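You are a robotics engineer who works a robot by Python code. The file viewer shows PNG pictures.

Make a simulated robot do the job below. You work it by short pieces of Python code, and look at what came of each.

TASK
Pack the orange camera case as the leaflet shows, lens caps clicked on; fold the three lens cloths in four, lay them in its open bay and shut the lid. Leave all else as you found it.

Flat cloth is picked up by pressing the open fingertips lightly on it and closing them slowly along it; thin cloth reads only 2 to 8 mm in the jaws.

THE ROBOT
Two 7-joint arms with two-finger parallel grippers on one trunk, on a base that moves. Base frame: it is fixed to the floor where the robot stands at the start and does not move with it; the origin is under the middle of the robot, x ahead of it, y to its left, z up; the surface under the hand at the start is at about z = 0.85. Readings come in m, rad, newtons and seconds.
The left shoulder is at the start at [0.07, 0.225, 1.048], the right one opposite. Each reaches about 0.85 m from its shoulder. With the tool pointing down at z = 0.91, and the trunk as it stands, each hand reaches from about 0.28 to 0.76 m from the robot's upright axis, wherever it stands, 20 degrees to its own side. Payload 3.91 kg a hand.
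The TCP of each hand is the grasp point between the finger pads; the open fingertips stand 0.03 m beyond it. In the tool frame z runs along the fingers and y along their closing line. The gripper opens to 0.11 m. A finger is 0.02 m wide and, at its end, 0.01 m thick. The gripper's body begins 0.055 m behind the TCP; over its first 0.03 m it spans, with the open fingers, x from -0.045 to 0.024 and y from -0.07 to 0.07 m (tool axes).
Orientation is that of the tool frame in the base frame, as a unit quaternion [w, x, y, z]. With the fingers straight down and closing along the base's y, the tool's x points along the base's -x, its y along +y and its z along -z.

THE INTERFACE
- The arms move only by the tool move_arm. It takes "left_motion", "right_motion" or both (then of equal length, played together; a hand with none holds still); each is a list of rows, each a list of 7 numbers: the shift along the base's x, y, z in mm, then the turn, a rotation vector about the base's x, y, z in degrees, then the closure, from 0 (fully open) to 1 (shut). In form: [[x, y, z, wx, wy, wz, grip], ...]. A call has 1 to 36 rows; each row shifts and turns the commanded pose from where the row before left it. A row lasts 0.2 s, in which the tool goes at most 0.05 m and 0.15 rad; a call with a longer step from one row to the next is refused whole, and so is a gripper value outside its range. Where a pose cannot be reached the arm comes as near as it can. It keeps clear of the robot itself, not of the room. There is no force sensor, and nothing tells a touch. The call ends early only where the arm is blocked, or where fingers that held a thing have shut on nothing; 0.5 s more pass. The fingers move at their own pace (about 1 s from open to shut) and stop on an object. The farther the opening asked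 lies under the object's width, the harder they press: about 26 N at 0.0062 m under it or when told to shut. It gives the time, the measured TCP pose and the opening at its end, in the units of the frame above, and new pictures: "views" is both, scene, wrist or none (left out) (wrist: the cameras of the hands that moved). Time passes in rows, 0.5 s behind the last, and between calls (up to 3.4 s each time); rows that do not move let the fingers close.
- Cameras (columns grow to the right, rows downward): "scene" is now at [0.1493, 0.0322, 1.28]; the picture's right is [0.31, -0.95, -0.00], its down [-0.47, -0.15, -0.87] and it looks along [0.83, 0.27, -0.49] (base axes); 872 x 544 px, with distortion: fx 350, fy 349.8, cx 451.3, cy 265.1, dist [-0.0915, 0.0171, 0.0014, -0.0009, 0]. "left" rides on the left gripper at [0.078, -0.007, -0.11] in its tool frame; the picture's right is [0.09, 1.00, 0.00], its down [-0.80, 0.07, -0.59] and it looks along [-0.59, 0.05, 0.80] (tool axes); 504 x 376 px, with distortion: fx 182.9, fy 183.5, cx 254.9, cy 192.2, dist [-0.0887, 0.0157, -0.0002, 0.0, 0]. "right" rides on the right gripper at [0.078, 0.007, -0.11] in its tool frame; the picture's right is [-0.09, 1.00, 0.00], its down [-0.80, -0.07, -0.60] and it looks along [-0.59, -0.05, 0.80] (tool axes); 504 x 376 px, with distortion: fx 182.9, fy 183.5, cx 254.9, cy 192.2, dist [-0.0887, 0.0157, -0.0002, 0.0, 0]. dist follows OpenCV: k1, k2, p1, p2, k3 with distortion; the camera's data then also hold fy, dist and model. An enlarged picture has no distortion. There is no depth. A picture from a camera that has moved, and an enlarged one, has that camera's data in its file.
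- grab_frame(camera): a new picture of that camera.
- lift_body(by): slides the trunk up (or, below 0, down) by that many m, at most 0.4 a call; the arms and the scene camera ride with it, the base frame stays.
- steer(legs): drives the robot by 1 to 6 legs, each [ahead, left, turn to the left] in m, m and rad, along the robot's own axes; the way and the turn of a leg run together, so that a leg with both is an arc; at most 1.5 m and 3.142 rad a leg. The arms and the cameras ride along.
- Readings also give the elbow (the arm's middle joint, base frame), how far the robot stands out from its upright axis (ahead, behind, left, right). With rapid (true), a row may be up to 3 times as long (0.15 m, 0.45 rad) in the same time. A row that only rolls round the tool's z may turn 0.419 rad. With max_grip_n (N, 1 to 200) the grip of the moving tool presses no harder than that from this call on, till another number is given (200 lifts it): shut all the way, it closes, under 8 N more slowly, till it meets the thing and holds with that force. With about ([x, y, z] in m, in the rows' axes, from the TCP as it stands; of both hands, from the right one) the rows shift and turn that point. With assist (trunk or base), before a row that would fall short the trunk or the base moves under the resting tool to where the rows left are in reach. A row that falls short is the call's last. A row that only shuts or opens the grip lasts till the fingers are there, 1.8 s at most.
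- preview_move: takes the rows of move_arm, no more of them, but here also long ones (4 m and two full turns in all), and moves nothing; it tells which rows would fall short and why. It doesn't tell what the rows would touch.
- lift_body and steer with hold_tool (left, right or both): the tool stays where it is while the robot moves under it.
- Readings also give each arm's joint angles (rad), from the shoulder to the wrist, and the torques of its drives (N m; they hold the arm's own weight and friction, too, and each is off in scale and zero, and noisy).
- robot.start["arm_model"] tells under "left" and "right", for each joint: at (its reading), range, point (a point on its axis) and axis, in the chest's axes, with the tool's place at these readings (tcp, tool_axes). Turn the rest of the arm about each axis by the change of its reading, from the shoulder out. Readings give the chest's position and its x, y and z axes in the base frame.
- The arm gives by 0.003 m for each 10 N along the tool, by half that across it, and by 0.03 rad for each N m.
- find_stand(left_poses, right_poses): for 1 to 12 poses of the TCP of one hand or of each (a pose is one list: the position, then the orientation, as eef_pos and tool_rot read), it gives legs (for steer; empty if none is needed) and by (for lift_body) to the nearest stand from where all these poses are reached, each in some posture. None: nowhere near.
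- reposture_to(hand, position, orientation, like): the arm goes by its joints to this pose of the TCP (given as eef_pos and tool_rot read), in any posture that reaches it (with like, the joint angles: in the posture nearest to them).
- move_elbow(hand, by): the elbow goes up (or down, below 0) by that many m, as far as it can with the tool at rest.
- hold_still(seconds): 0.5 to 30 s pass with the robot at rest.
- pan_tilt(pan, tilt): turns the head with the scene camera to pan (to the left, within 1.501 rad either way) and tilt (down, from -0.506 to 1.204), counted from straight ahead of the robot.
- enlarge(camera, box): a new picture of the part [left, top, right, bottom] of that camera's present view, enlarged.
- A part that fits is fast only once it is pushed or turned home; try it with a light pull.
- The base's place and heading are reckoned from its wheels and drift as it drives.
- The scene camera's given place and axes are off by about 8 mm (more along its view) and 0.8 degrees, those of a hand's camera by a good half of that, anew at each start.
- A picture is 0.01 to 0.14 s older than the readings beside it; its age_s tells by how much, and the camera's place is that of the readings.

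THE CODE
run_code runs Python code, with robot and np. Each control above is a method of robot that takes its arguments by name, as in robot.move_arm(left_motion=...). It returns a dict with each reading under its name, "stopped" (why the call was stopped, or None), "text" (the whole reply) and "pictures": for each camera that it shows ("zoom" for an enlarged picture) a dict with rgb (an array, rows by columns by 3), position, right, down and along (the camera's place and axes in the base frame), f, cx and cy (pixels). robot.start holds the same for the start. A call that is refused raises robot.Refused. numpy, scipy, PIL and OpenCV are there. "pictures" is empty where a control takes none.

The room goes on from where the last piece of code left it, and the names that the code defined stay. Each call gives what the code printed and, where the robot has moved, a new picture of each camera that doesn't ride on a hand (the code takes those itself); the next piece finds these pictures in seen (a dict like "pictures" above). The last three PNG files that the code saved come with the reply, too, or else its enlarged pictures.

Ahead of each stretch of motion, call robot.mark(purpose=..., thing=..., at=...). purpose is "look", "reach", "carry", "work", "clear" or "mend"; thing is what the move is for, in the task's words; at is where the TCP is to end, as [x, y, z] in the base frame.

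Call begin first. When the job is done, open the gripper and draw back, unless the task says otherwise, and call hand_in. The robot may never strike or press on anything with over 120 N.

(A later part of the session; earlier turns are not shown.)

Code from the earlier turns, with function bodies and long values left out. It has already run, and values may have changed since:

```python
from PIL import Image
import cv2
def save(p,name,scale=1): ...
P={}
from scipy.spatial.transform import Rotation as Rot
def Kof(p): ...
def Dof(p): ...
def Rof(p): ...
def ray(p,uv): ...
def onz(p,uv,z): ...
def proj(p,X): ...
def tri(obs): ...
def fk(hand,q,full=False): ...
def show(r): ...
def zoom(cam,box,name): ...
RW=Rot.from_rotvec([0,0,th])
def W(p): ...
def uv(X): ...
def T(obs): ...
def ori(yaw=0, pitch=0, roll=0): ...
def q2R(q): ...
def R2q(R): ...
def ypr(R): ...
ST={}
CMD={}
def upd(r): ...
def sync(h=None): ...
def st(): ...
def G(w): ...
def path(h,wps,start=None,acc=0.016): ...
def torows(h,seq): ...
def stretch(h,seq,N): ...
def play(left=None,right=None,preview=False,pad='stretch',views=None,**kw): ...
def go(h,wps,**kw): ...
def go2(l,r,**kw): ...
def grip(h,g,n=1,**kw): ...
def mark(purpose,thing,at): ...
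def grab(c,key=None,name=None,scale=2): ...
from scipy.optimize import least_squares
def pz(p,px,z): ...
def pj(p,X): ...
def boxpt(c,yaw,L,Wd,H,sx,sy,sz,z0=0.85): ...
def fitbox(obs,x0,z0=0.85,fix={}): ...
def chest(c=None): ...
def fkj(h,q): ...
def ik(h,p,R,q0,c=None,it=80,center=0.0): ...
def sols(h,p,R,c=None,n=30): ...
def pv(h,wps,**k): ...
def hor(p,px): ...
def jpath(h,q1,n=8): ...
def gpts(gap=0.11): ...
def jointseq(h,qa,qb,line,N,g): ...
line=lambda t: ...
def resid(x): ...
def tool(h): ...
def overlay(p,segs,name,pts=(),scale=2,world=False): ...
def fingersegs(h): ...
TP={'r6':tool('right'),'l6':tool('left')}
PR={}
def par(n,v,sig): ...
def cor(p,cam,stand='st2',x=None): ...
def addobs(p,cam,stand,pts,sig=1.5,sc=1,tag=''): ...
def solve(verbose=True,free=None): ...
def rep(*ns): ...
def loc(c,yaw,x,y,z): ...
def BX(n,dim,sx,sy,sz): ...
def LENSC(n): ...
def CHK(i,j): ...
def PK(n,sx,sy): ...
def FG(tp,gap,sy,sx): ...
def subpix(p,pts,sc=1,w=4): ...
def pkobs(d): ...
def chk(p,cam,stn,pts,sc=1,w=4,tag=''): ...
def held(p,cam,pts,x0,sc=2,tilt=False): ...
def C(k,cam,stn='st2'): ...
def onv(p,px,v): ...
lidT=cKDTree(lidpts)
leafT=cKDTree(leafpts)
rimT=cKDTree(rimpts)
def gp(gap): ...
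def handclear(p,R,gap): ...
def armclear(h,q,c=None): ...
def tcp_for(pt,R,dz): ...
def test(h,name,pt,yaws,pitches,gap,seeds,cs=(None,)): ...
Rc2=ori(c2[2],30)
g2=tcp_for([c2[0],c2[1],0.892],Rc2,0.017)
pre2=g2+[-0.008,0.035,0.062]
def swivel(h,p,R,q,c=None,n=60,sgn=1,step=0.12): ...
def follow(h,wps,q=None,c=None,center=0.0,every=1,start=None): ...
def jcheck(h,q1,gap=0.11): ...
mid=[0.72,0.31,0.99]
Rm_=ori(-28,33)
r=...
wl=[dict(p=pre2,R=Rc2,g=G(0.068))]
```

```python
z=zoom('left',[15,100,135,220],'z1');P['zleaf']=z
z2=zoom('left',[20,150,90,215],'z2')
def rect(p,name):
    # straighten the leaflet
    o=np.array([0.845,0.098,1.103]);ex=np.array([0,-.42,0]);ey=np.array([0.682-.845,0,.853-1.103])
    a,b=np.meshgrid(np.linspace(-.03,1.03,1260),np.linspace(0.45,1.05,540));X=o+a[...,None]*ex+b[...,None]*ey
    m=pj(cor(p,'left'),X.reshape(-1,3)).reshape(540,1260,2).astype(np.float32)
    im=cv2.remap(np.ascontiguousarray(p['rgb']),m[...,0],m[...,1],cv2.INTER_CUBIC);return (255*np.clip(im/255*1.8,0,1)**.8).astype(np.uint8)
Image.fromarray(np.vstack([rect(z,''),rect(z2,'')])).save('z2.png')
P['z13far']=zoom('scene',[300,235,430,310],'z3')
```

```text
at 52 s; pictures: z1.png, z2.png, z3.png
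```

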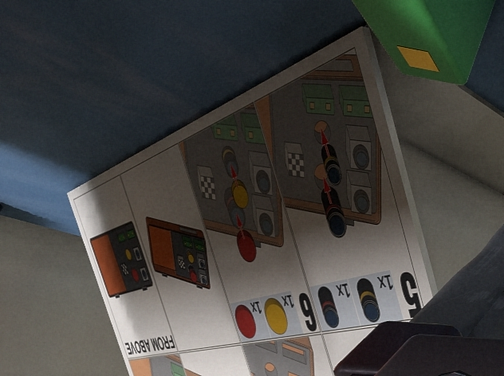

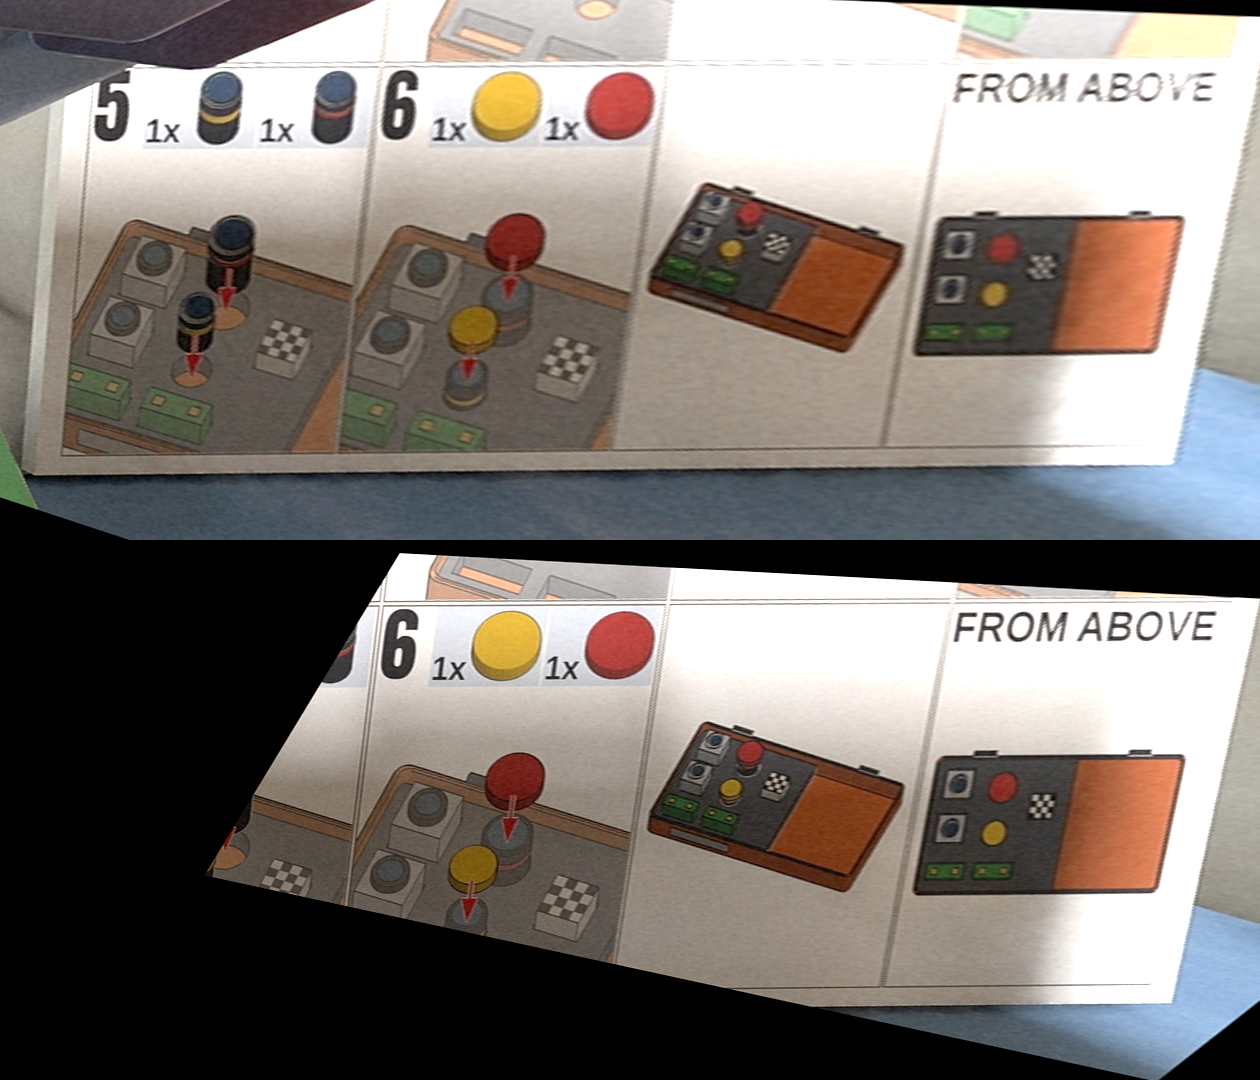

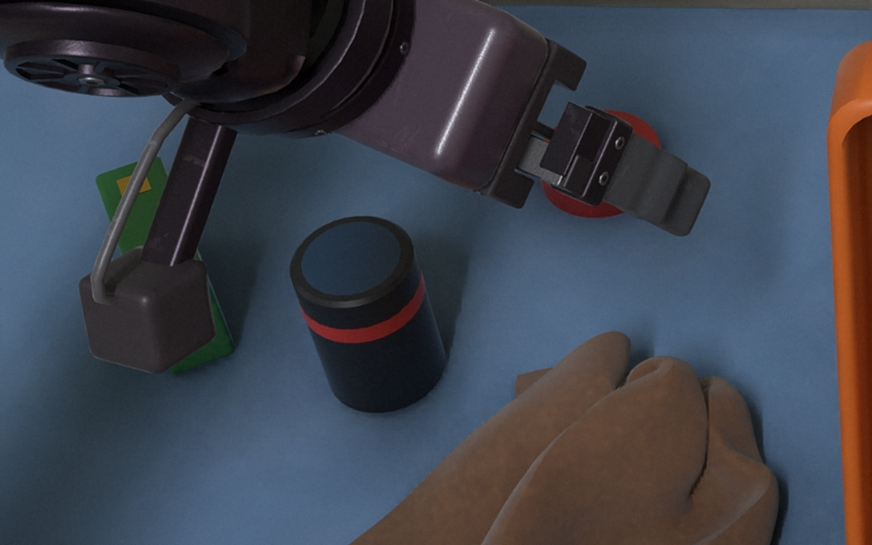

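```python
par('dcon',[.016,0.0005],[.005,.0005])
def CON(n,sx): return lambda x:loc(x[n],x[n][2],sx*x['dcon'][0],0,x['tz'][0]+x['dbat'][2]+x['dcon'][1])
addobs(P['zl13'],'left','st2',[(px,BX('cam2','dcam',*c)) for px,c in [((543,328),(-1,-1,0)),((704,380),(-1,1,0)),((501,476),(-1,-1,1)),((680,523),(-1,1,1)),((655,599),(1,1,1))]]+[(px,BX('batA','dbat',*c)) for px,c in [((74,118),(-1,-1,1)),((236,152),(-1,1,1)),((369,407),(1,1,1)),((254,386),(1,-1,1)),((421,256),(1,1,0))]],2,sc=2,tag='l13')
addobs(P['zl13'],'left','st2',[((192,207),CON('batA',-1)),((285,360),CON('batA',1))],1,sc=2,tag='l13con')
addobs(P['zl5b'],'left','st2',[((148,152),CON('batA',-1)),((168,220),CON('batA',1))],1,tag='l5con')
addobs(P['zl5c'],'left','st2',[((352,143),CON('batB',-1)),((396,191),CON('batB',1))],1,tag='l5conB')
addobs(P['zl13b'],'left','st2',[((937,254),CON('batB',-1))],1,sc=2,tag='l13conB')
addobs(P['z13far'],'scene','st2',[((134,184),CON('batB',1))],1.5,tag='s13conB')
par('rlens',[.73,.378,.058],[.05,.05,.02]);par('rcap',[.825,.31,.011],[.05,.05,.01])
def TOP(n): return lambda x:np.array([x[n][0],x[n][1],x['tz'][0]+x[n][2]])
addobs(P['zl13b'],'left','st2',[((417,396),TOP('rlens')),((162,610),TOP('rcap'))],1.5,sc=2,tag='l13lens')
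addobs(P['zl5c'],'left','st2',[((160,214),TOP('rlens')),((87,328),TOP('rcap'))],1.2,tag='l5lens')
addobs(P['z13far'],'scene','st2',[((351,257),TOP('rlens'))],1.2,tag='s13lens')
solve();rep('c_left','cam2','batA','batB','dbat','rlens','rcap','tz')
c2=PR['cam2'];Rc2=ori(c2[2],30);g2=tcp_for([c2[0],c2[1],0.892],Rc2,0.017);pre2=g2+[-0.012,0.02,0.05]
wl=[dict(p=pre2+[-0.005,0.03,0.02],R=Rc2,g=G(0.068),b=0.02),dict(p=pre2,v=0.025)]
print(min(handclear(uv(p),R,.11*(1-g))[:3].min() for p,R,g in path('left',wl+[dict(p=g2)])))
go('left',wl);st();print(armclear('left',ST['left_joint angles']))
TP['l14']=tool('left');gap14=ST['left_finger_gap'];P['zl14']=zoom('left',[150,70,340,212],'z1');save(P['zl14'],'z1',2)
```

```text
rms: z3pk 0.5 z6pk 0.4 z6chk 0.2 z3chk 0.3 r6chk 0.4 r6cube 1.3 r3 0.8 z6l 2.0 z3l 0.4 r6cam 0.8 r6f 1.1 l6f 0.8 l5b 1.1 l5c 1.2 r7cam 1.6 r7f 0.7 r9pk 0.5 r11pk 0.6 l13 0.8 l13con 0.5 l5con 0.4 l5conB 0.7 l13conB 0.2 s13conB 0.6 l13lens 0.6 l5lens 0.9 s13lens 0.9
c_left [-1.3  2.3  9.7] [-0.17  0.1   0.29] sd [0.6 0.8 0.9] [0.14 0.14 0.19]
cam2 [  0.7626   0.1704 -49.0589] sd [0.0012 0.0011 0.8475]
batA [  0.6736   0.1712 -38.1541] sd [0.001  0.0012 0.4022]
batB [ 0.7619  0.4531 27.652 ] sd [0.0009 0.0007 0.4551]
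dbat [0.0606 0.023  0.0476] sd [0.0006 0.0003 0.0006]
rlens [0.7318 0.3727 0.0603] sd [0.0016 0.0006 0.002 ]
rcap [0.8313 0.3069 0.0073] sd [0.0072 0.0021 0.0067]
tz [0.8494] sd [0.0011]
0.028407071910939094
left [0.7447 0.1966 0.9566] ypr [-49.   30.    0.1] gap 0.0684 err mm [-0.4 -0.3 -0.1] q [0.984, 0.216, -0.724, 0.902, -1.115, -0.578, 0.801] elbow [0.39 0.43 1.15]
right [ 0.43   -0.3805  0.9905] ypr [-15.2  -0.1   0.1] gap 0.0585 err mm [-1.3 -0.2  0.5] q [1.813, 1.634, -1.948, 1.681, -1.435, -0.03, 1.885] elbow [ 0.14 -0.38  1.3 ]
t 54.1 stopped None chest [0.0745 0.1466 1.3035]
0.03947215948389014
at 54 s; pictures: scene, z1.png
```

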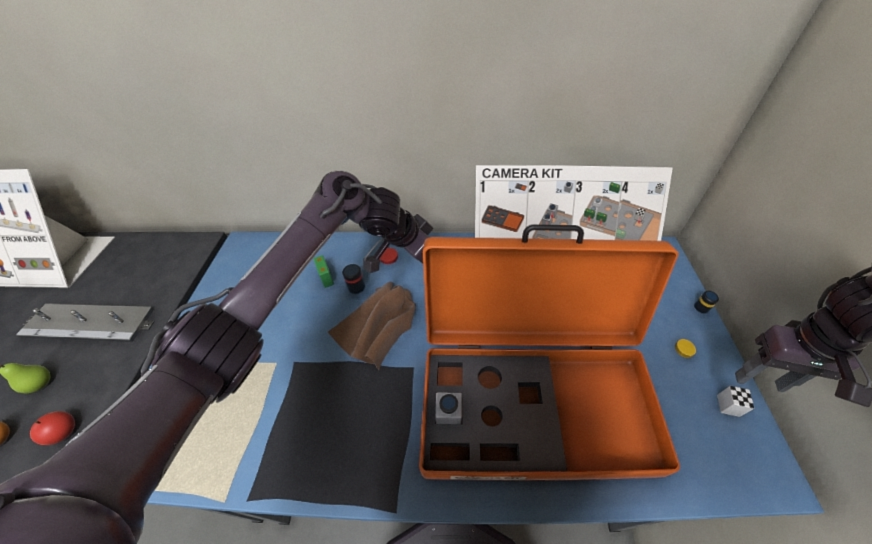

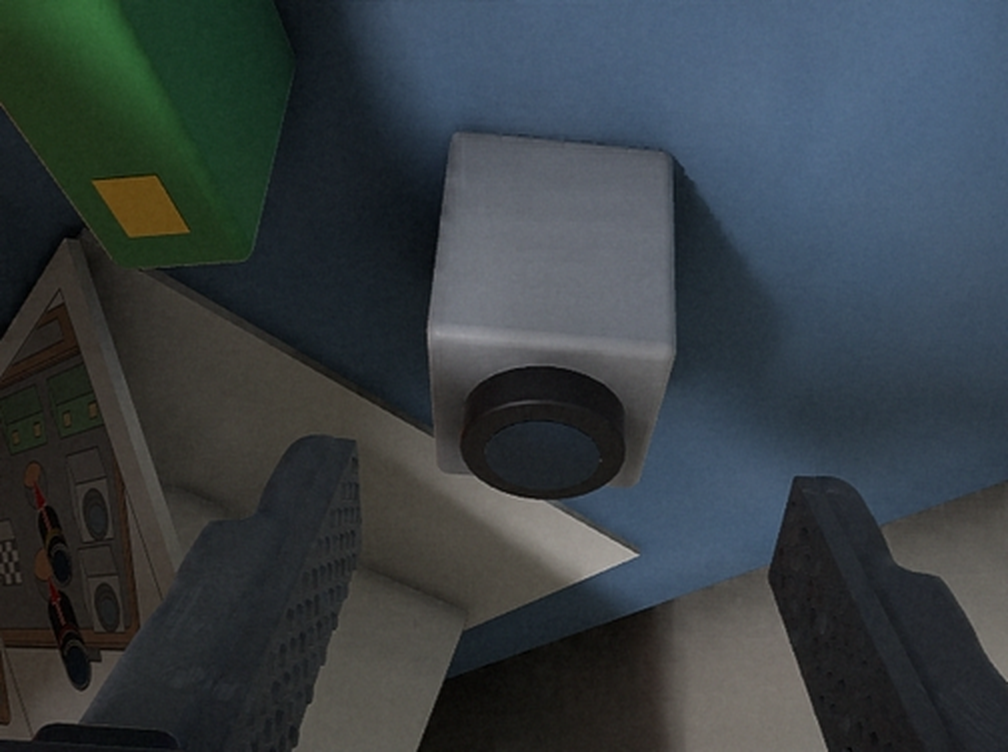

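```python
addobs(P['zl14'],'left','st2',[((540,456),LENSC('cam2')),((141,206),CON('batA',1))]+[(px,BX('cam2','dcam',*c)) for px,c in [((452,130),(-1,-1,0)),((672,151),(-1,1,0)),((425,325),(-1,-1,1)),((678,349),(-1,1,1)),((636,489),(1,1,1)),((439,471),(1,-1,1))]],1.5,sc=2,tag='l14')
addobs(P['zl14'],'left',None,[((356,440),FG(TP['l14'],gap14,-1,1)),((795,476),FG(TP['l14'],gap14,1,1)),((768,576),FG(TP['l14'],gap14,1,-1))],1.5,sc=2,tag='l14f')
solve();rep('c_left','cam2','batA','fing')
c2=PR['cam2'];Rc2=ori(c2[2],30);g2=tcp_for([c2[0],c2[1],0.892],Rc2,0.017)
go('left',[dict(p=g2+[-0.002,0.003,0.022],R=Rc2,g=G(0.062),v=0.025,b=0.01),dict(p=g2,v=0.02)]);st()
P['zl15']=zoom('left',[170,90,340,217],'z1');save(P['zl15'],'z1',2);TP['l15']=tool('left')
```

```text
rms: z3pk 0.5 z6pk 0.4 z6chk 0.2 z3chk 0.3 r6chk 0.4 r6cube 1.4 r3 0.8 z6l 2.2 z3l 0.5 r6cam 0.8 r6f 1.1 l6f 0.8 l5b 1.1 l5c 1.3 r7cam 1.6 r7f 0.7 r9pk 0.5 r11pk 0.6 l13 0.9 l13con 0.4 l5con 0.5 l5conB 0.7 l13conB 0.4 s13conB 0.5 l13lens 0.6 l5lens 1.0 s13lens 1.2 l14 0.6 l14f 0.7
c_left [-0.9  2.5  8.8] [-0.12 -0.09  0.24] sd [0.3 0.7 0.6] [0.09 0.08 0.12]
cam2 [  0.7616   0.1696 -49.4222] sd [0.0006 0.0006 0.4774]
batA [  0.6725   0.1709 -38.2525] sd [0.0005 0.0007 0.384 ]
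fing [0.0302 0.0098 0.0006] sd [0.0009 0.0002 0.0002]
left [0.7561 0.1759 0.906 ] ypr [-49.1  29.9   0.2] gap 0.0623 err mm [ 0.  -0.2 -0.7] q [0.998, 0.11, -0.785, 0.67, -0.948, -0.508, 0.649] elbow [0.4  0.39 1.15]
right [ 0.4301 -0.3805  0.9905] ypr [-15.2  -0.1   0.1] gap 0.0585 err mm [-1.2 -0.3  0.5] q [1.813, 1.634, -1.948, 1.681, -1.435, -0.03, 1.885] elbow [ 0.14 -0.38  1.3 ]
t 55.4 stopped None chest [0.0745 0.1465 1.3035]
at 55 s; pictures: scene, z1.png
```

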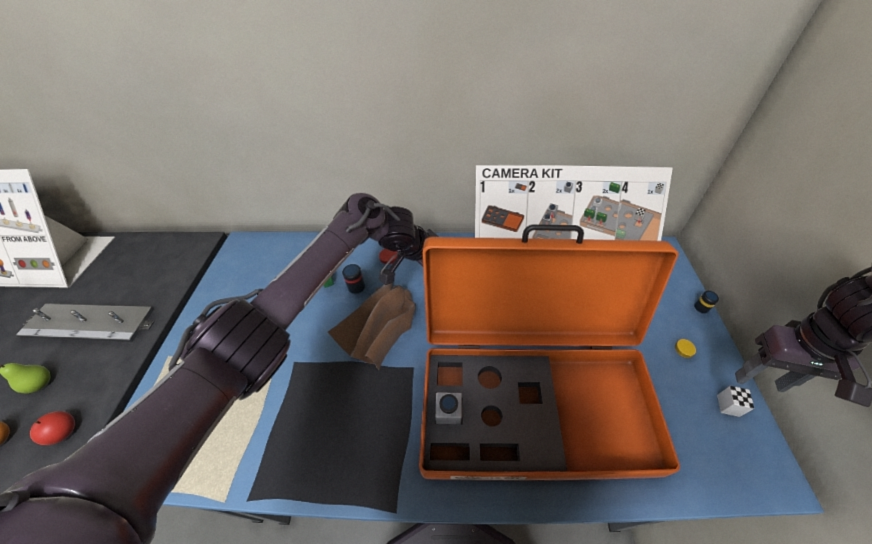

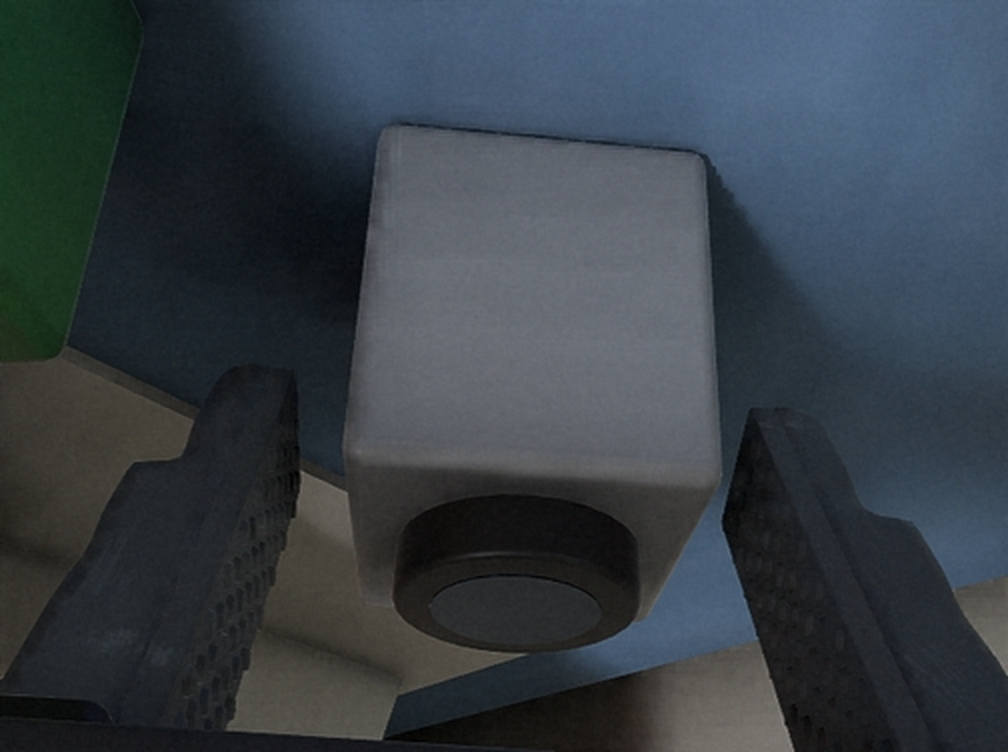

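```python
addobs(P['zl15'],'left','st2',[((515,610),LENSC('cam2'))]+[(px,BX('cam2','dcam',*c)) for px,c in [((381,122),(-1,-1,0)),((707,151),(-1,1,0)),((341,461),(-1,-1,1)),((723,490),(-1,1,1))]],1.5,sc=2,tag='l15')
solve(False);rep('cam2','c_left')
grip('left',1.0);st()
def grasp_off(h,c,z):
    p,R=tool(h);o=R.inv().apply(W([c[0],c[1],z])-p);return o
offL=grasp_off('left',PR['cam2'],PR['tz'][0]);print(offL);offL[1]=0
def tcp_at(pt,R,off): return np.array(pt,float)-(RW.inv()*R).apply(off)
pk=PR['p_camB'];Rp=ori(PR['case'][0],30)
hov=tcp_at([pk[0],pk[1],0.897],Rp,offL)
mark('carry','second camera',tcp_at([pk[0],pk[1],0.857],Rp,offL))
wl=[dict(d=[-0.005,0.012,0.065],b=0.03,v=0.03),dict(p=[0.68,0.31,1.0],R=ori(-30,30),b=0.06),dict(p=[0.49,0.31,1.0],R=Rp,b=0.08),dict(p=hov+[0,0,0.035],b=0.025),dict(p=hov,v=0.025)]
pv('left',wl);print(np.min([handclear(uv(p),R,.044)[:3] for p,R,g in path('left',wl)],0));q=follow('left',wl,every=2)
```

```text
cam2 [  0.7614   0.17   -49.3785] sd [0.0006 0.0006 0.4178]
c_left [-0.9  2.1  9.1] [-0.22 -0.09  0.21] sd [0.3 0.6 0.6] [0.08 0.08 0.11]
left [0.7561 0.1761 0.9067] ypr [-49.4  29.8   0.2] gap 0.0437 err mm [ 0.1  0.  -0. ] q [1.004, 0.108, -0.785, 0.661, -0.953, -0.504, 0.642] elbow [0.4  0.39 1.15]
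right [ 0.4298 -0.3807  0.9905] ypr [-15.2  -0.1   0.1] gap 0.0585 err mm [-1.5 -0.4  0.5] q [1.813, 1.634, -1.95, 1.679, -1.435, -0.03, 1.885] elbow [ 0.14 -0.38  1.3 ]
t 56.6 stopped None chest [0.0741 0.1465 1.3036]
[ 0.0212 -0.0001  0.0533]
left 17 rows | left hand would fall short: row 13, 14, 15 (row 13: joint 5, 7 at its end (1 is at the shoulder); short by 0.031 m and 0.017 rad; another posture of the arm reaches the last pose; with assist the robot looks for a place from which the rows are in reach)
[0.0201 0.0424 0.0267]
    [0.755 0.179 0.921] [ 1.01  0.12 -0.77  0.68 -0.99 -0.51  0.66] e0.000 m0.48 [0.4  0.39 1.16]
    [0.746 0.196 0.969] [ 1.01  0.2  -0.71  0.87 -1.14 -0.58  0.81] e0.000 m0.33 [0.4  0.42 1.16]
    [0.709 0.261 0.989] [ 0.85  0.4  -0.6   1.26 -1.26 -0.69  1.11] e0.000 m0.21 [0.36 0.48 1.13]
    [0.652 0.306 0.999] [ 0.68  0.55 -0.5   1.61 -1.38 -0.78  1.46] e0.000 m0.09 [0.32 0.52 1.11]
    [0.57 0.31 1.  ] [ 0.6   0.72 -0.62  1.98 -1.47 -0.85  2.01] e0.000 m0.00 [0.28 0.56 1.12]
    [0.508 0.288 0.998] [ 1.14  0.82 -1.35  2.18 -1.47 -0.8   2.79] e0.002 m0.00 [0.34 0.58 1.22]
    [0.491 0.221 0.994] [ 1.37  0.54 -1.64  2.13 -1.47 -0.76  3.  ] e0.034 m0.00 [0.4  0.51 1.25]
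    [0.491 0.153 0.984] [ 1.36  0.27 -1.65  1.95 -1.47 -0.77  3.  ] e0.063 m0.00 [0.43 0.43 1.24]
    [0.491 0.149 0.954] [ 1.21  0.28 -1.6   1.88 -1.47 -0.9   3.  ] e0.034 m0.00 [0.41 0.44 1.2 ]
at 57 s; pictures: scene
```

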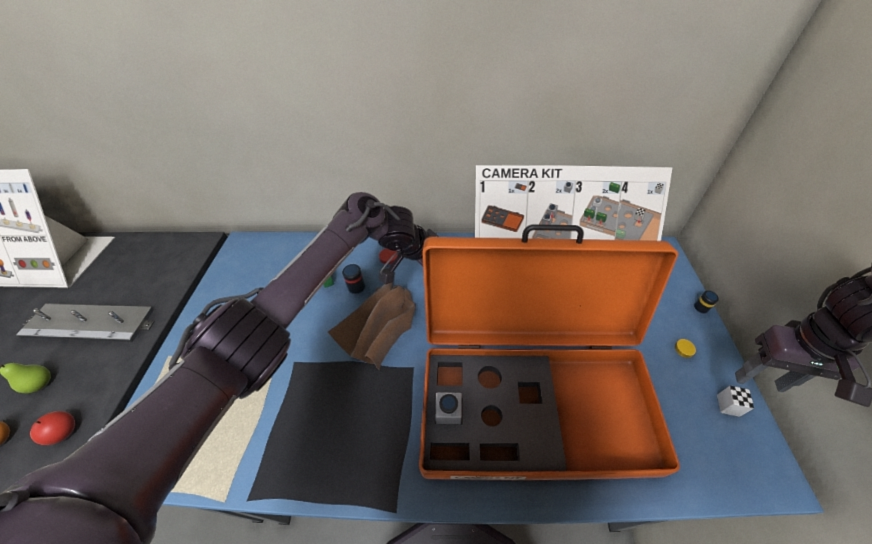

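```python
fin=tcp_at([pk[0],pk[1],0.857],Rp,offL)
sols('left',hov,Rp,n=20)
q,e,m,el=ik('left',hov,Rp,[0.2,0.2,-0.6,2,0,-1.5,0.3],center=.5)
for qq,m,el in swivel('left',hov,Rp,q,sgn=-1)[::4]: print('  ',qq.round(2),'%.2f'%m,el.round(2))
def pvs(h,wps):
    seq=path(h,wps);N=len(seq);kk=int(np.ceil(N/36));idx=list(range(kk-1,N,kk))
    if idx[-1]!=N-1: idx=idx[:35]+[N-1]
    return robot.preview_move(**{h+'_motion':torows(h,[seq[i] for i in idx])})['text'].split('; another')[0][:200]
for y1,y2,pt in ((-30,-1,30),(-45,-30,30),(-45,-30,20),(-40,-20,15),(-45,-40,25)):
    wl=[dict(d=[-0.005,0.012,0.06],b=0.03,v=0.03),dict(p=[0.68,0.31,0.985],R=ori(y1,30),b=0.06),dict(p=[0.48,0.31,0.985],R=ori(y2,pt),b=0.08),dict(p=hov+[-0.01,0,0.028],R=ori(y2*.3,(pt+60)/3),b=0.02),dict(p=hov,R=Rp,v=0.025),dict(p=fin,v=.02)]
    print(y1,y2,pt,pvs('left',wl),np.min([handclear(uv(p),R,.044)[:3] for p,R,g in path('left',wl)],0))
```

```text
[ 0.27  0.34 -0.95  2.03 -0.14 -1.6   1.11] margin 0.41 elbow [0.23 0.46 1.03]
   [ 1.84  0.01 -2.21  1.96 -1.04 -0.48 -2.83] margin 0.17 elbow [0.43 0.36 1.37]
   [ 0.33  0.37 -1.07  2.03  0.23 -1.6   0.86] 0.41 [0.24 0.46 1.04]
   [ 0.4   0.37 -1.2   2.01  0.61 -1.61  0.6 ] 0.40 [0.26 0.46 1.04]
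   [ 0.49  0.35 -1.33  1.97  0.98 -1.64  0.35] 0.37 [0.28 0.46 1.05]
   [ 0.61  0.31 -1.47  1.92  1.34 -1.69  0.12] 0.12 [0.31 0.45 1.07]
-30 -1 30 left hand would fall short: row 12, 13, 14 (row 12: joint 5, 7 at its end (1 is at the shoulder); short by 0.017 m and 0.0 rad [0.0223 0.0427 0.01  ]
-45 -30 30 left hand would fall short: row 15, 16 (row 15: joint 5, 7 at its end (1 is at the shoulder); short by 0.01 m and 0.035 rad [0.0246 0.0427 0.01  ]
-45 -30 20 left hand would fall short: row 15, 16 (row 15: joint 5, 7 at its end (1 is at the shoulder); short by 0.008 m and 0.035 rad [0.0245 0.0427 0.01  ]
-40 -20 15 left hand would fall short: row 15, 16 (row 15: joint 5, 7 at its end (1 is at the shoulder); short by 0.023 m and 0.07 rad [0.024  0.0426 0.01  ]
-45 -40 25 left hand would fall short: row 16, 17 (row 16: joint 5, 7 at its end (1 is at the shoulder); short by 0.004 m and 0.035 rad [0.0247 0.0426 0.01  ]
at 57 s; pictures: scene
```

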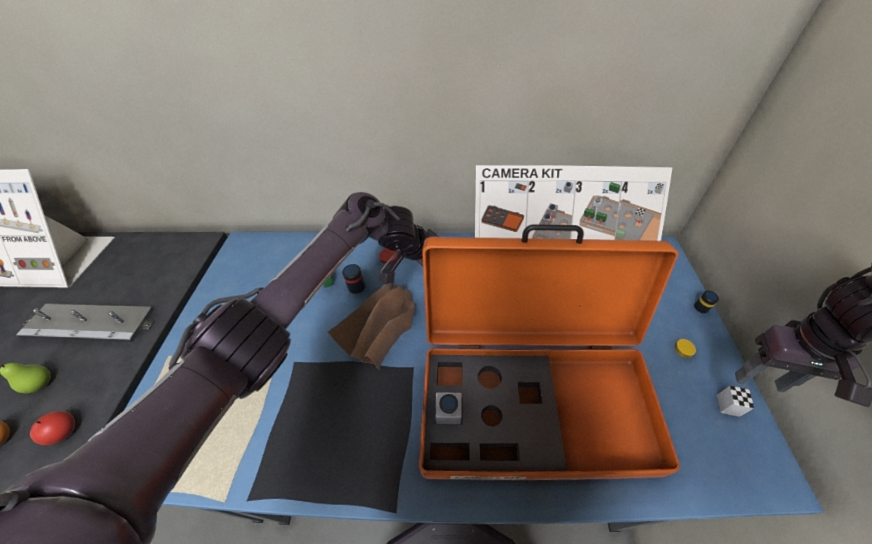

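```python
for y1,p1,y2,p2,ro in ((0,45,0,45,0),(10,45,15,40,0),(-10,50,0,50,0),(-20,40,-10,45,-15),(0,40,0,40,15),(20,45,20,45,0)):
    wl=[dict(d=[-0.005,0.012,0.06],b=0.03,v=0.03),dict(p=[0.69,0.31,0.98],R=ori(y1*.5-20,p1,ro*.5),b=0.06),dict(p=[0.60,0.33,0.98],R=ori(y1,p1,ro),b=0.06),dict(p=[0.49,0.30,0.985],R=ori(y2,p2,ro),b=0.08),dict(p=hov+[-0.01,0,0.035],R=ori(y2*.3,(p2+60)/3),b=0.02),dict(p=hov,R=Rp,v=0.025),dict(p=fin,v=.02)]
    print(y1,p1,y2,p2,ro,pvs('left',wl),np.min([handclear(uv(p),R,.044)[:3] for p,R,g in path('left',wl)],0),follow('left',wl,every=999).round(2))
```

```text
[0.755 0.179 0.922] [ 1.01  0.12 -0.77  0.69 -0.99 -0.51  0.66] e0.000 m0.48 [0.4  0.39 1.16]
0 45 0 45 0 every row is in reach [0.0204 0.0428 0.01  ] [ 0.3   0.39 -1.01  1.95 -0.24 -1.49  1.27]
    [0.755 0.179 0.922] [ 1.01  0.12 -0.77  0.68 -0.99 -0.51  0.66] e0.000 m0.48 [0.4  0.39 1.16]
10 45 15 40 0 every row is in reach [0.0198 0.0426 0.01  ] [ 0.31  0.37 -0.97  1.94 -0.45 -1.49  1.45]
    [0.755 0.179 0.922] [ 1.01  0.12 -0.77  0.68 -0.99 -0.51  0.66] e0.000 m0.48 [0.4  0.39 1.16]
-10 50 0 50 0 every row is in reach [0.0216 0.0426 0.01  ] [ 0.35  0.28 -1.27  1.86  1.13 -1.48  0.14]
    [0.755 0.179 0.921] [ 1.01  0.12 -0.77  0.68 -0.99 -0.51  0.66] e0.000 m0.48 [0.4  0.39 1.16]
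-20 40 -10 45 -15 every row is in reach [0.0257 0.0425 0.01  ] [ 0.31  0.37 -0.96  1.93 -0.5  -1.49  1.49]
    [0.755 0.179 0.921] [ 1.01  0.12 -0.77  0.68 -0.99 -0.51  0.66] e0.000 m0.48 [0.4  0.39 1.16]
0 40 0 40 15 every row is in reach [0.018  0.0426 0.01  ] [ 0.33  0.35 -0.93  1.91 -0.73 -1.49  1.68]
    [0.755 0.179 0.922] [ 1.01  0.12 -0.77  0.68 -0.99 -0.51  0.66] e0.000 m0.48 [0.4  0.39 1.16]
20 45 20 45 0 every row is in reach [0.0177 0.0426 0.01  ] [ 0.31  0.38 -1.    1.95 -0.3  -1.49  1.32]
at 57 s; pictures: scene
```

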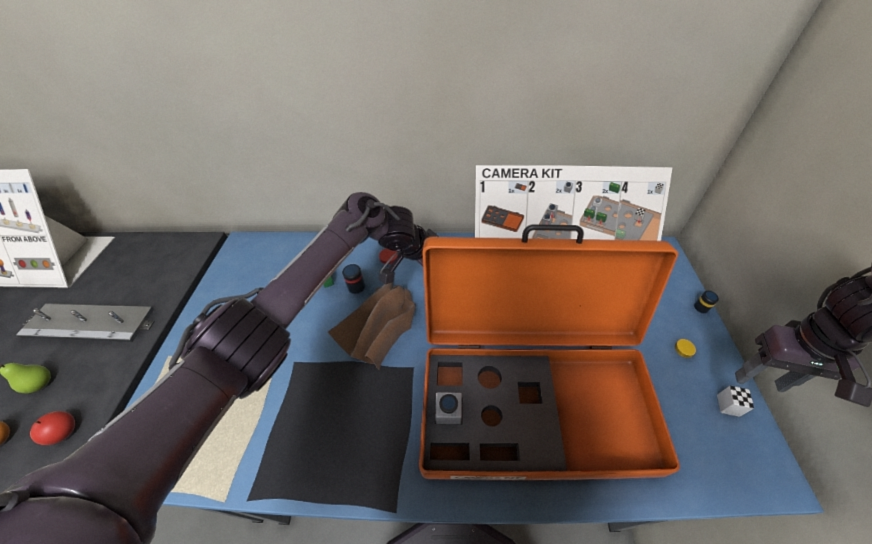

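```python
def objpts_tool(h,c,dims,z0):
    p,R=tool(h);X=np.array([loc(c,c[2],a*dims[0]/2,b*dims[1]/2,z0+t*dims[2]) for a in(-1,0,1) for b in(-1,0,1) for t in(0,.5,1)]);return R.inv().apply(W(X)-p)
def objclear(h,wps,O):
    out=[]
    for p,R,g in path(h,wps):
        X=uv(p+R.apply(O));out.append([lidT.query(X)[0].min(),leafT.query(X)[0].min(),rimT.query(X)[0].min(),X[:,2].min()])
    return np.array(out)
O=objpts_tool('left',PR['cam2'],PR['dcam'],0.85)
wl=[dict(d=[-0.005,0.012,0.065],b=0.03,v=0.03),dict(p=[0.69,0.30,0.985],R=ori(-20,45),b=0.06),dict(p=[0.60,0.33,0.985],R=ori(0,45),b=0.06),dict(p=[0.47,0.30,0.99],R=ori(0,45),b=0.07),dict(p=hov+[-0.012,0,0.04],R=ori(-1,35),b=0.02),dict(p=hov,R=Rp,v=0.025)]
t=pvs('left',wl+[dict(p=fin)]);print(t);oc=objclear('left',wl,O);print(oc.min(0),oc[:,3].round(3))
if 'every row' in t and oc[:,:3].min()>0.015:
    go('left',wl);st()
    TP['l16']=tool('left');grab('left','l16','left');P['zl16']=zoom('left',[110,10,390,220],'z1');save(P['zl16'],'z1',2)
```

```text
every row is in reach
[0.0253 0.0452 0.0208 0.8655] [0.865 0.893 0.912 0.917 0.92  0.923 0.925 0.926 0.927 0.927 0.928 0.93  0.931 0.933 0.934 0.935 0.928 0.908 0.897]
left [0.4901 0.1494 0.9534] ypr [-1.4 30.1  0.2] gap 0.0437 err mm [-0.9  0.1 -0.3] q [0.269, 0.339, -0.932, 2.035, -0.23, -1.602, 1.182] elbow [0.23 0.46 1.03]
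right [ 0.4302 -0.3806  0.9904] ypr [-15.2  -0.1   0.1] gap 0.0585 err mm [-1.1 -0.3  0.4] q [1.812, 1.628, -1.95, 1.676, -1.433, -0.028, 1.887] elbow [ 0.14 -0.38  1.3 ]
t 60.8 stopped None chest [0.0731 0.1464 1.3035]
at 61 s; pictures: scene, left.png, z1.png
```

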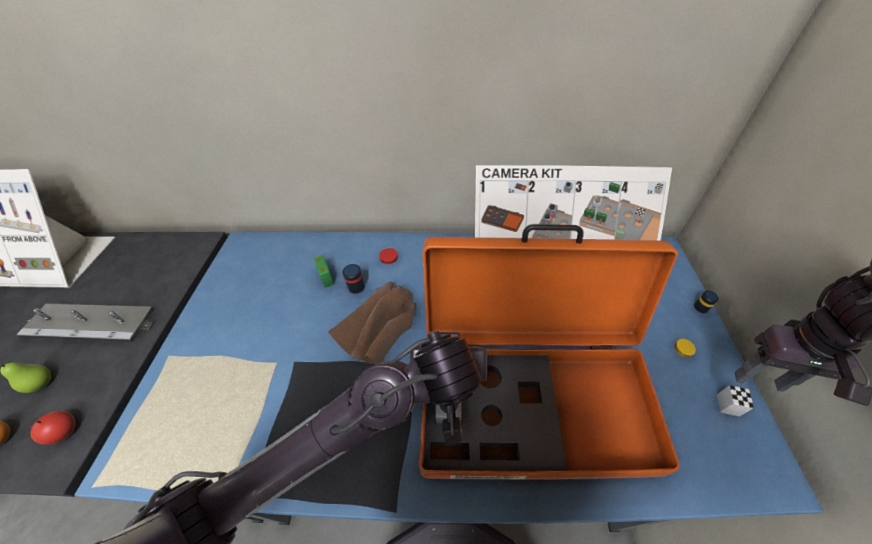

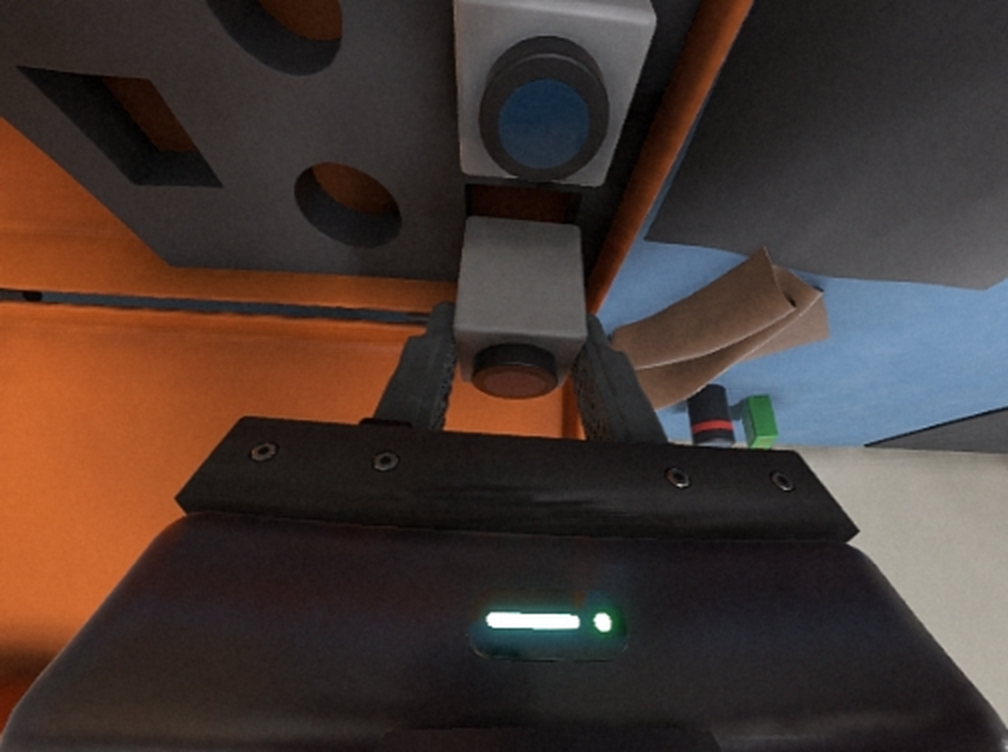

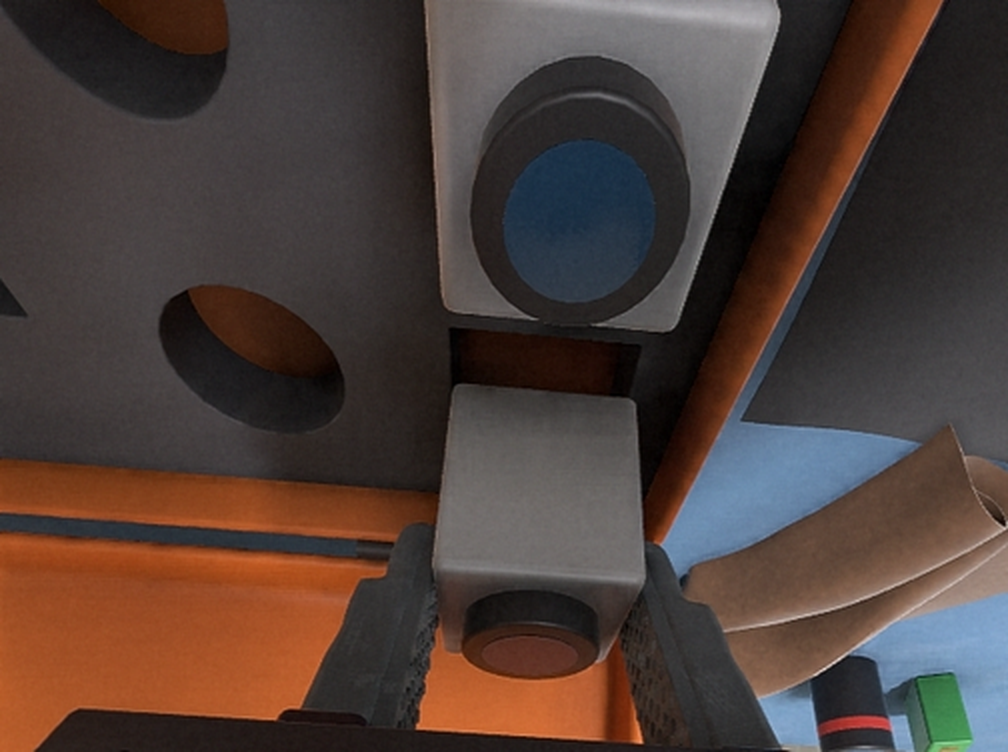

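```python
def localcase(p,cam,obs,sc=2):
    q=cor(p,cam);px=np.array([(np.array(a,float)+.5)/sc-.5 for a,f in obs]);X=np.array([f(PR) for a,f in obs])
    f=lambda d:np.concatenate([(pj(q,X+d)-px).ravel(),[d[2]/0.001]])
    r=least_squares(f,np.zeros(3),x_scale=.001);print('case shift mm',(r.x*1000).round(1),'rms %.2f'%np.sqrt(np.mean(r.fun**2)));return r.x
o1=pkobs(dict(camB=[None,None,(449,327),(643,344)],cube=[(27,317),None,None,None]))
o2=pkobs(dict(cube=[(223,187),(133,185),(18,66),(151,79)]))
d1=localcase(P['zl16'],'left',o1);localcase(P['l16'],'left',o2)
addobs(P['zl16'],'left','st2',o1,1.0,sc=2,tag='l16');addobs(P['l16'],'left','st2',o2,0.7,sc=2,tag='l16n')
solve();rep('c_left','p_camB','case')
d1=localcase(P['zl16'],'left',o1)
d=PR['dcam'];a=d[0]/2
hp=held(P['zl16'],'left',[((452,382),(-a,-a,0)),((636,398),(-a,a,0)),((434,563),(-a,-a,d[2])),((646,580),(-a,a,d[2])),((529,656),(0,0,d[3]))],[.499,.148,-1,.897],tilt=True)
print(uv(TP['l16'][0]+TP['l16'][1].apply(offL)))
```

```text
case shift mm [-0.6  0.1  1. ] rms 0.50
case shift mm [ 0.7 -0.8 -0.4] rms 0.55
rms: z3pk 0.5 z6pk 0.4 z6chk 0.2 z3chk 0.3 r6chk 0.4 r6cube 1.3 r3 0.8 z6l 2.2 z3l 0.8 r6cam 0.7 r6f 1.1 l6f 0.8 l5b 1.1 l5c 1.3 r7cam 1.4 r7f 0.8 r9pk 0.5 r11pk 0.6 l13 1.1 l13con 0.4 l5con 0.6 l5conB 0.7 l13conB 0.4 s13conB 0.5 l13lens 0.6 l5lens 0.9 s13lens 1.3 l14 1.1 l14f 0.6 l15 1.9 l16 0.7 l16n 0.5
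c_left [-0.9  2.2  9. ] [-0.21 -0.09  0.23] sd [0.3 0.6 0.4] [0.07 0.07 0.09]
p_camB [0.4993 0.1492 0.0473 0.0475] sd [0.0003 0.0003 0.0003 0.0003]
case [-1.2715  0.8787] sd [0.1159 0.0007]
case shift mm [-0.5  0.1  0.7] rms 0.35
held [ 0.4983  0.1492 -2.1418  0.8961 -0.8502 -0.3687] rms 0.45
[0.4985 0.1493 0.8967]
at 61 s; pictures: none, as the robot has not moved
```

```python
c=uv(CMD['left'][0]);Rp2=ori(PR['case'][0]+0.5,30)
go('left',[dict(p=c+[0.0003,0,-0.012],R=Rp2,v=0.016,b=0.004),dict(p=c+[0.0003,0,-0.0415],v=0.013)]);st()
print(uv(tool('left')[0]+tool('left')[1].apply(offL)))
P['zl17']=zoom('left',[110,10,390,220],'z1');save(P['zl17'],'z1',2)
```

```text
left [0.4911 0.1496 0.9151] ypr [-0.9 30.1  0.2] gap 0.0437 err mm [-0.3  0.3  2.9] q [0.316, 0.389, -1.031, 1.953, -0.199, -1.504, 1.26] elbow [0.24 0.47 1.04]
right [ 0.4297 -0.3804  0.9908] ypr [-15.2  -0.1   0.1] gap 0.0585 err mm [-1.6 -0.1  0.8] q [1.812, 1.628, -1.95, 1.676, -1.433, -0.028, 1.887] elbow [ 0.14 -0.38  1.3 ]
t 61.9 stopped None chest [0.0724 0.1466 1.3037]
[0.4994 0.1496 0.8584]
at 62 s; pictures: scene, z1.png
```

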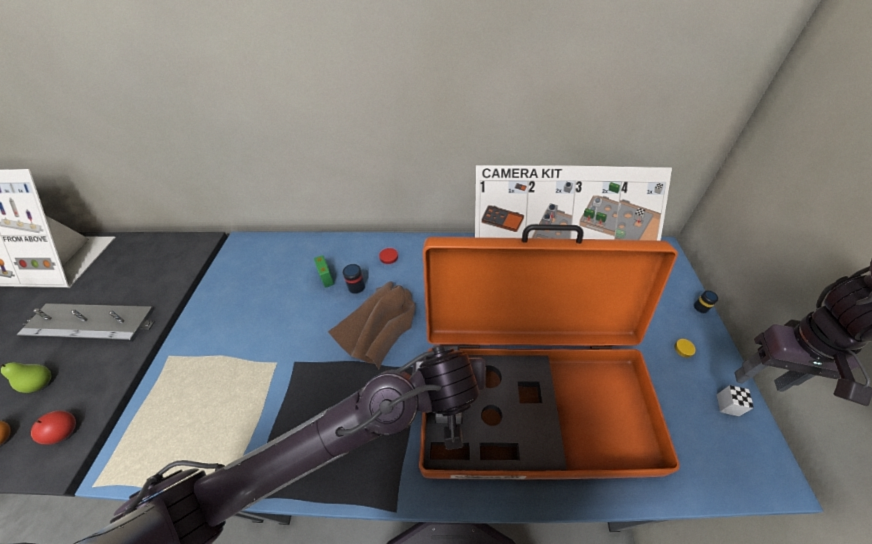

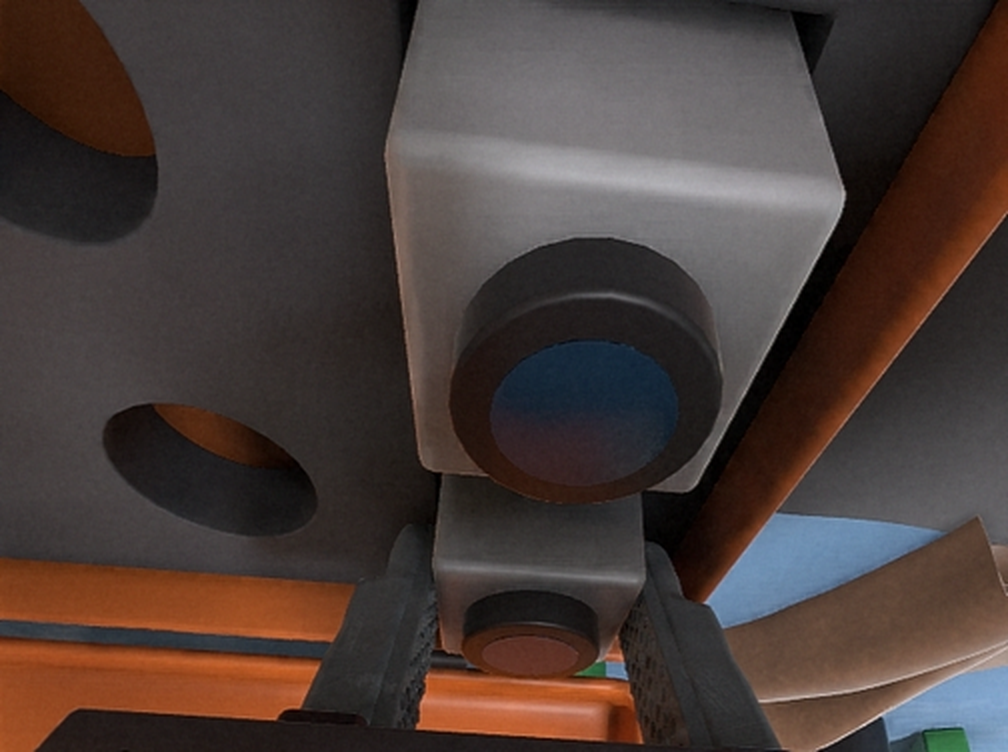

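```python
mark('clear','second camera',[0.47,0.17,0.99])
c=uv(CMD['left'][0]);play(left=[(W(c+[0,0,0.002]),CMD['left'][1],G(0.052))]*3);st()
bA=PR['batA'];rep('batA','dbat','p_batR','p_batL')
for pit in(25,30,35):
    RA=ori(bA[2]-90,pit);gA=tcp_for([bA[0],bA[1],0.891],RA,0.017);print(pit,gA,handclear(gA,RA,0.074))
    o=sols('left',gA,RA,n=12)
    for q,m,el in o: print('      arm',round(armclear('left',q),3))
    print(robot.find_stand(left_poses=[W(gA).tolist()+R2q(RA)])['text'])
pk=PR['p_batR']
for yaw in(-1.3,-181.3):
    R=ori(yaw,30);g=tcp_for([pk[0],pk[1],0.899+.02],R,0.017);print(yaw);sols('left',g,R,n=14);print(robot.find_stand(left_poses=[W(g).tolist()+R2q(R)])['text'])
```

```text
left [0.4912 0.1498 0.9145] ypr [-0.9 30.1  0.3] gap 0.0517 err mm [-0.2  0.5  0.3] q [0.316, 0.391, -1.033, 1.953, -0.199, -1.504, 1.26] elbow [0.24 0.47 1.04]
right [ 0.4299 -0.3804  0.9906] ypr [-15.2  -0.1   0.1] gap 0.0585 err mm [-1.4 -0.1  0.6] q [1.812, 1.628, -1.95, 1.676, -1.435, -0.028, 1.887] elbow [ 0.14 -0.38  1.3 ]
t 62.8 stopped None chest [0.0728 0.1466 1.3035]
batA [  0.6727   0.171  -38.286 ] sd [0.0004 0.0007 0.3786]
dbat [0.0606 0.023  0.0475] sd [0.0005 0.0003 0.0006]
p_batR [0.3589 0.0672 0.0272 0.0659] sd [0.0003 0.0003 0.0003 0.0003]
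p_batL [0.3611 0.1497 0.0271 0.0652] sd [0.0002 0.0003 0.0002 0.0003]
25 [0.6771 0.1766 0.9064] [0.0146 0.0318 0.0856 0.6195]
   [ 1.   -0.2   0.31  0.35 -0.64 -1.59 -1.55] margin 0.20 elbow [0.4  0.32 1.16]
      arm 0.049
legs: [[0.15, 0.0, 0.0]]
by: 0.0
30 [0.6779 0.1776 0.9057] [0.0217 0.0314 0.085  0.6253]
   [ 1.02 -0.21  0.39  0.31 -0.39 -1.62 -1.81] margin 0.19 elbow [0.4  0.32 1.17]
      arm 0.047
legs: [[0.15, 0.0, 0.0]]
by: 0.0
35 [0.6787 0.1786 0.9049] [0.0291 0.0311 0.0845 0.6289]
   [ 1.13 -0.19  0.46  0.12  0.   -1.57 -2.18] margin 0.09 elbow [0.41 0.32 1.19]
      arm 0.04
legs: [[0.15, -0.075, 0.0]]
by: 0.0
-1.3
   [ 0.4   0.22 -1.4   2.03 -0.41 -1.79  1.79] margin 0.22 elbow [0.26 0.42 1.03]
legs: []
by: 0.0
-181.3
   [ 1.61 -0.12 -2.06  1.48 -1.07  0.6   0.02] margin 0.28 elbow [0.43 0.32 1.31]
legs: []
by: 0.0
at 63 s; pictures: scene
```

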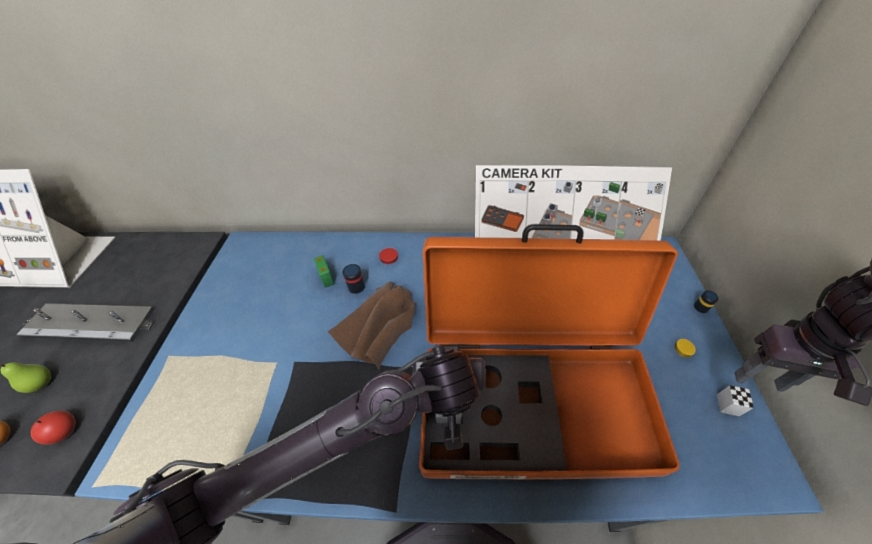

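```python
cN=[0.134,0.147,1.303]
RA=ori(bA[2]-90,30);gA=tcp_for([bA[0],bA[1],0.891],RA,0.017)
q,e,m,el=ik('left',gA,RA,[1.02,-0.21,0.39,0.8,-0.39,-1.62,-1.81],cN)
for sg in(-1,1):
  print('sg',sg)
  for qq,m,el in swivel('left',gA,RA,q,cN,sgn=sg)[::3]: print('  ',qq.round(2),'%.2f'%m,el.round(2),'%.3f'%armclear('left',qq,cN))
o=sols('left',gA,RA,cN,n=16)
for q,m,el in o: print('      arm',round(armclear('left',q,cN),3))
for c in ([0.134,0.147,1.38],[0.134,0.22,1.303],[0.134,0.22,1.38]):
  print(c);o=sols('left',gA,RA,c,n=12)
  for q,m,el in o: print('      arm',round(armclear('left',q,c),3))
```

```text
sg -1
   [ 0.65 -0.39  0.42  0.96 -0.5  -1.9  -1.75] 0.01 [0.38 0.26 1.09] 0.033
   [ 0.62 -0.39  0.31  1.   -0.24 -1.89 -1.97] 0.01 [0.38 0.26 1.09] 0.024
   [ 0.6  -0.37  0.21  1.02  0.04 -1.89 -2.18] 0.03 [0.38 0.27 1.08] 0.013
   [ 0.61 -0.35  0.12  1.    0.31 -1.89 -2.39] 0.05 [0.38 0.27 1.08] 0.000
   [ 0.64 -0.33  0.04  0.94  0.58 -1.9  -2.61] 0.07 [0.39 0.27 1.09] -0.011
   [ 0.69 -0.31 -0.03  0.86  0.84 -1.92 -2.82] 0.09 [0.4  0.28 1.1 ] -0.020
   [ 0.75 -0.31 -0.06  0.76  1.04 -1.92 -3.  ] 0.00 [0.41 0.28 1.11] -0.025
sg 1
   [ 0.65 -0.39  0.42  0.96 -0.5  -1.9  -1.75] 0.01 [0.38 0.26 1.09] 0.033
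   [ 0.69 -0.39  0.52  0.89 -0.76 -1.91 -1.54] 0.01 [0.39 0.27 1.1 ] 0.040
   [ 0.76 -0.37  0.61  0.78 -1.   -1.92 -1.33] 0.03 [0.41 0.27 1.11] 0.047
   [ 0.83 -0.32  0.67  0.63 -1.23 -1.92 -1.12] 0.08 [0.42 0.29 1.12] 0.056
   [ 0.9  -0.23  0.62  0.44 -1.39 -1.82 -0.93] 0.07 [0.44 0.31 1.13] 0.070
   [ 0.97 -0.15  0.43  0.3  -1.46 -1.62 -0.82] 0.00 [0.46 0.33 1.15] 0.076
   [ 1.46  0.09 -2.11  0.78 -1.    0.82  0.17] margin 0.46 elbow [0.5  0.38 1.26]
   [ 0.9  -0.33 -0.02  0.51  1.34 -1.87  2.97] margin 0.03 elbow [0.43 0.27 1.14]
   [ 0.61 -0.38  0.28  1.01 -0.14 -1.89 -2.04] margin 0.02 elbow [0.38 0.26 1.09]
   [ 0.7  -0.39  0.53  0.88 -0.78 -1.91 -1.52] margin 0.01 elbow [0.4  0.27 1.1 ]
      arm -0.03
      arm 0.02
      arm 0.041
      arm 0.05
[0.134, 0.147, 1.38]
   [ 0.81 -0.17  0.3   0.39 -0.88 -1.5  -1.41] margin 0.23 elbow [0.43 0.33 1.19]
   [ 1.3  -0.05 -2.34  0.52 -0.75  0.97  0.27] margin 0.23 elbow [0.48 0.34 1.29]
      arm 0.071
      arm 0.038
[0.134, 0.22, 1.303]
   [ 1.45 -0.11 -2.21  0.65 -0.87  0.91  0.36] margin 0.29 elbow [0.49 0.4  1.26]
   [ 0.94 -0.27  0.32  0.36 -1.17 -1.55 -0.99] margin 0.13 elbow [0.45 0.37 1.15]
      arm 0.076
      arm 0.044
[0.134, 0.22, 1.38]
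   [ 0.85 -0.29  0.24  0.33 -0.52 -1.43 -1.62] margin 0.11 elbow [0.43 0.36 1.2 ]
      arm 0.067
at 63 s; pictures: none, as the robot has not moved
```

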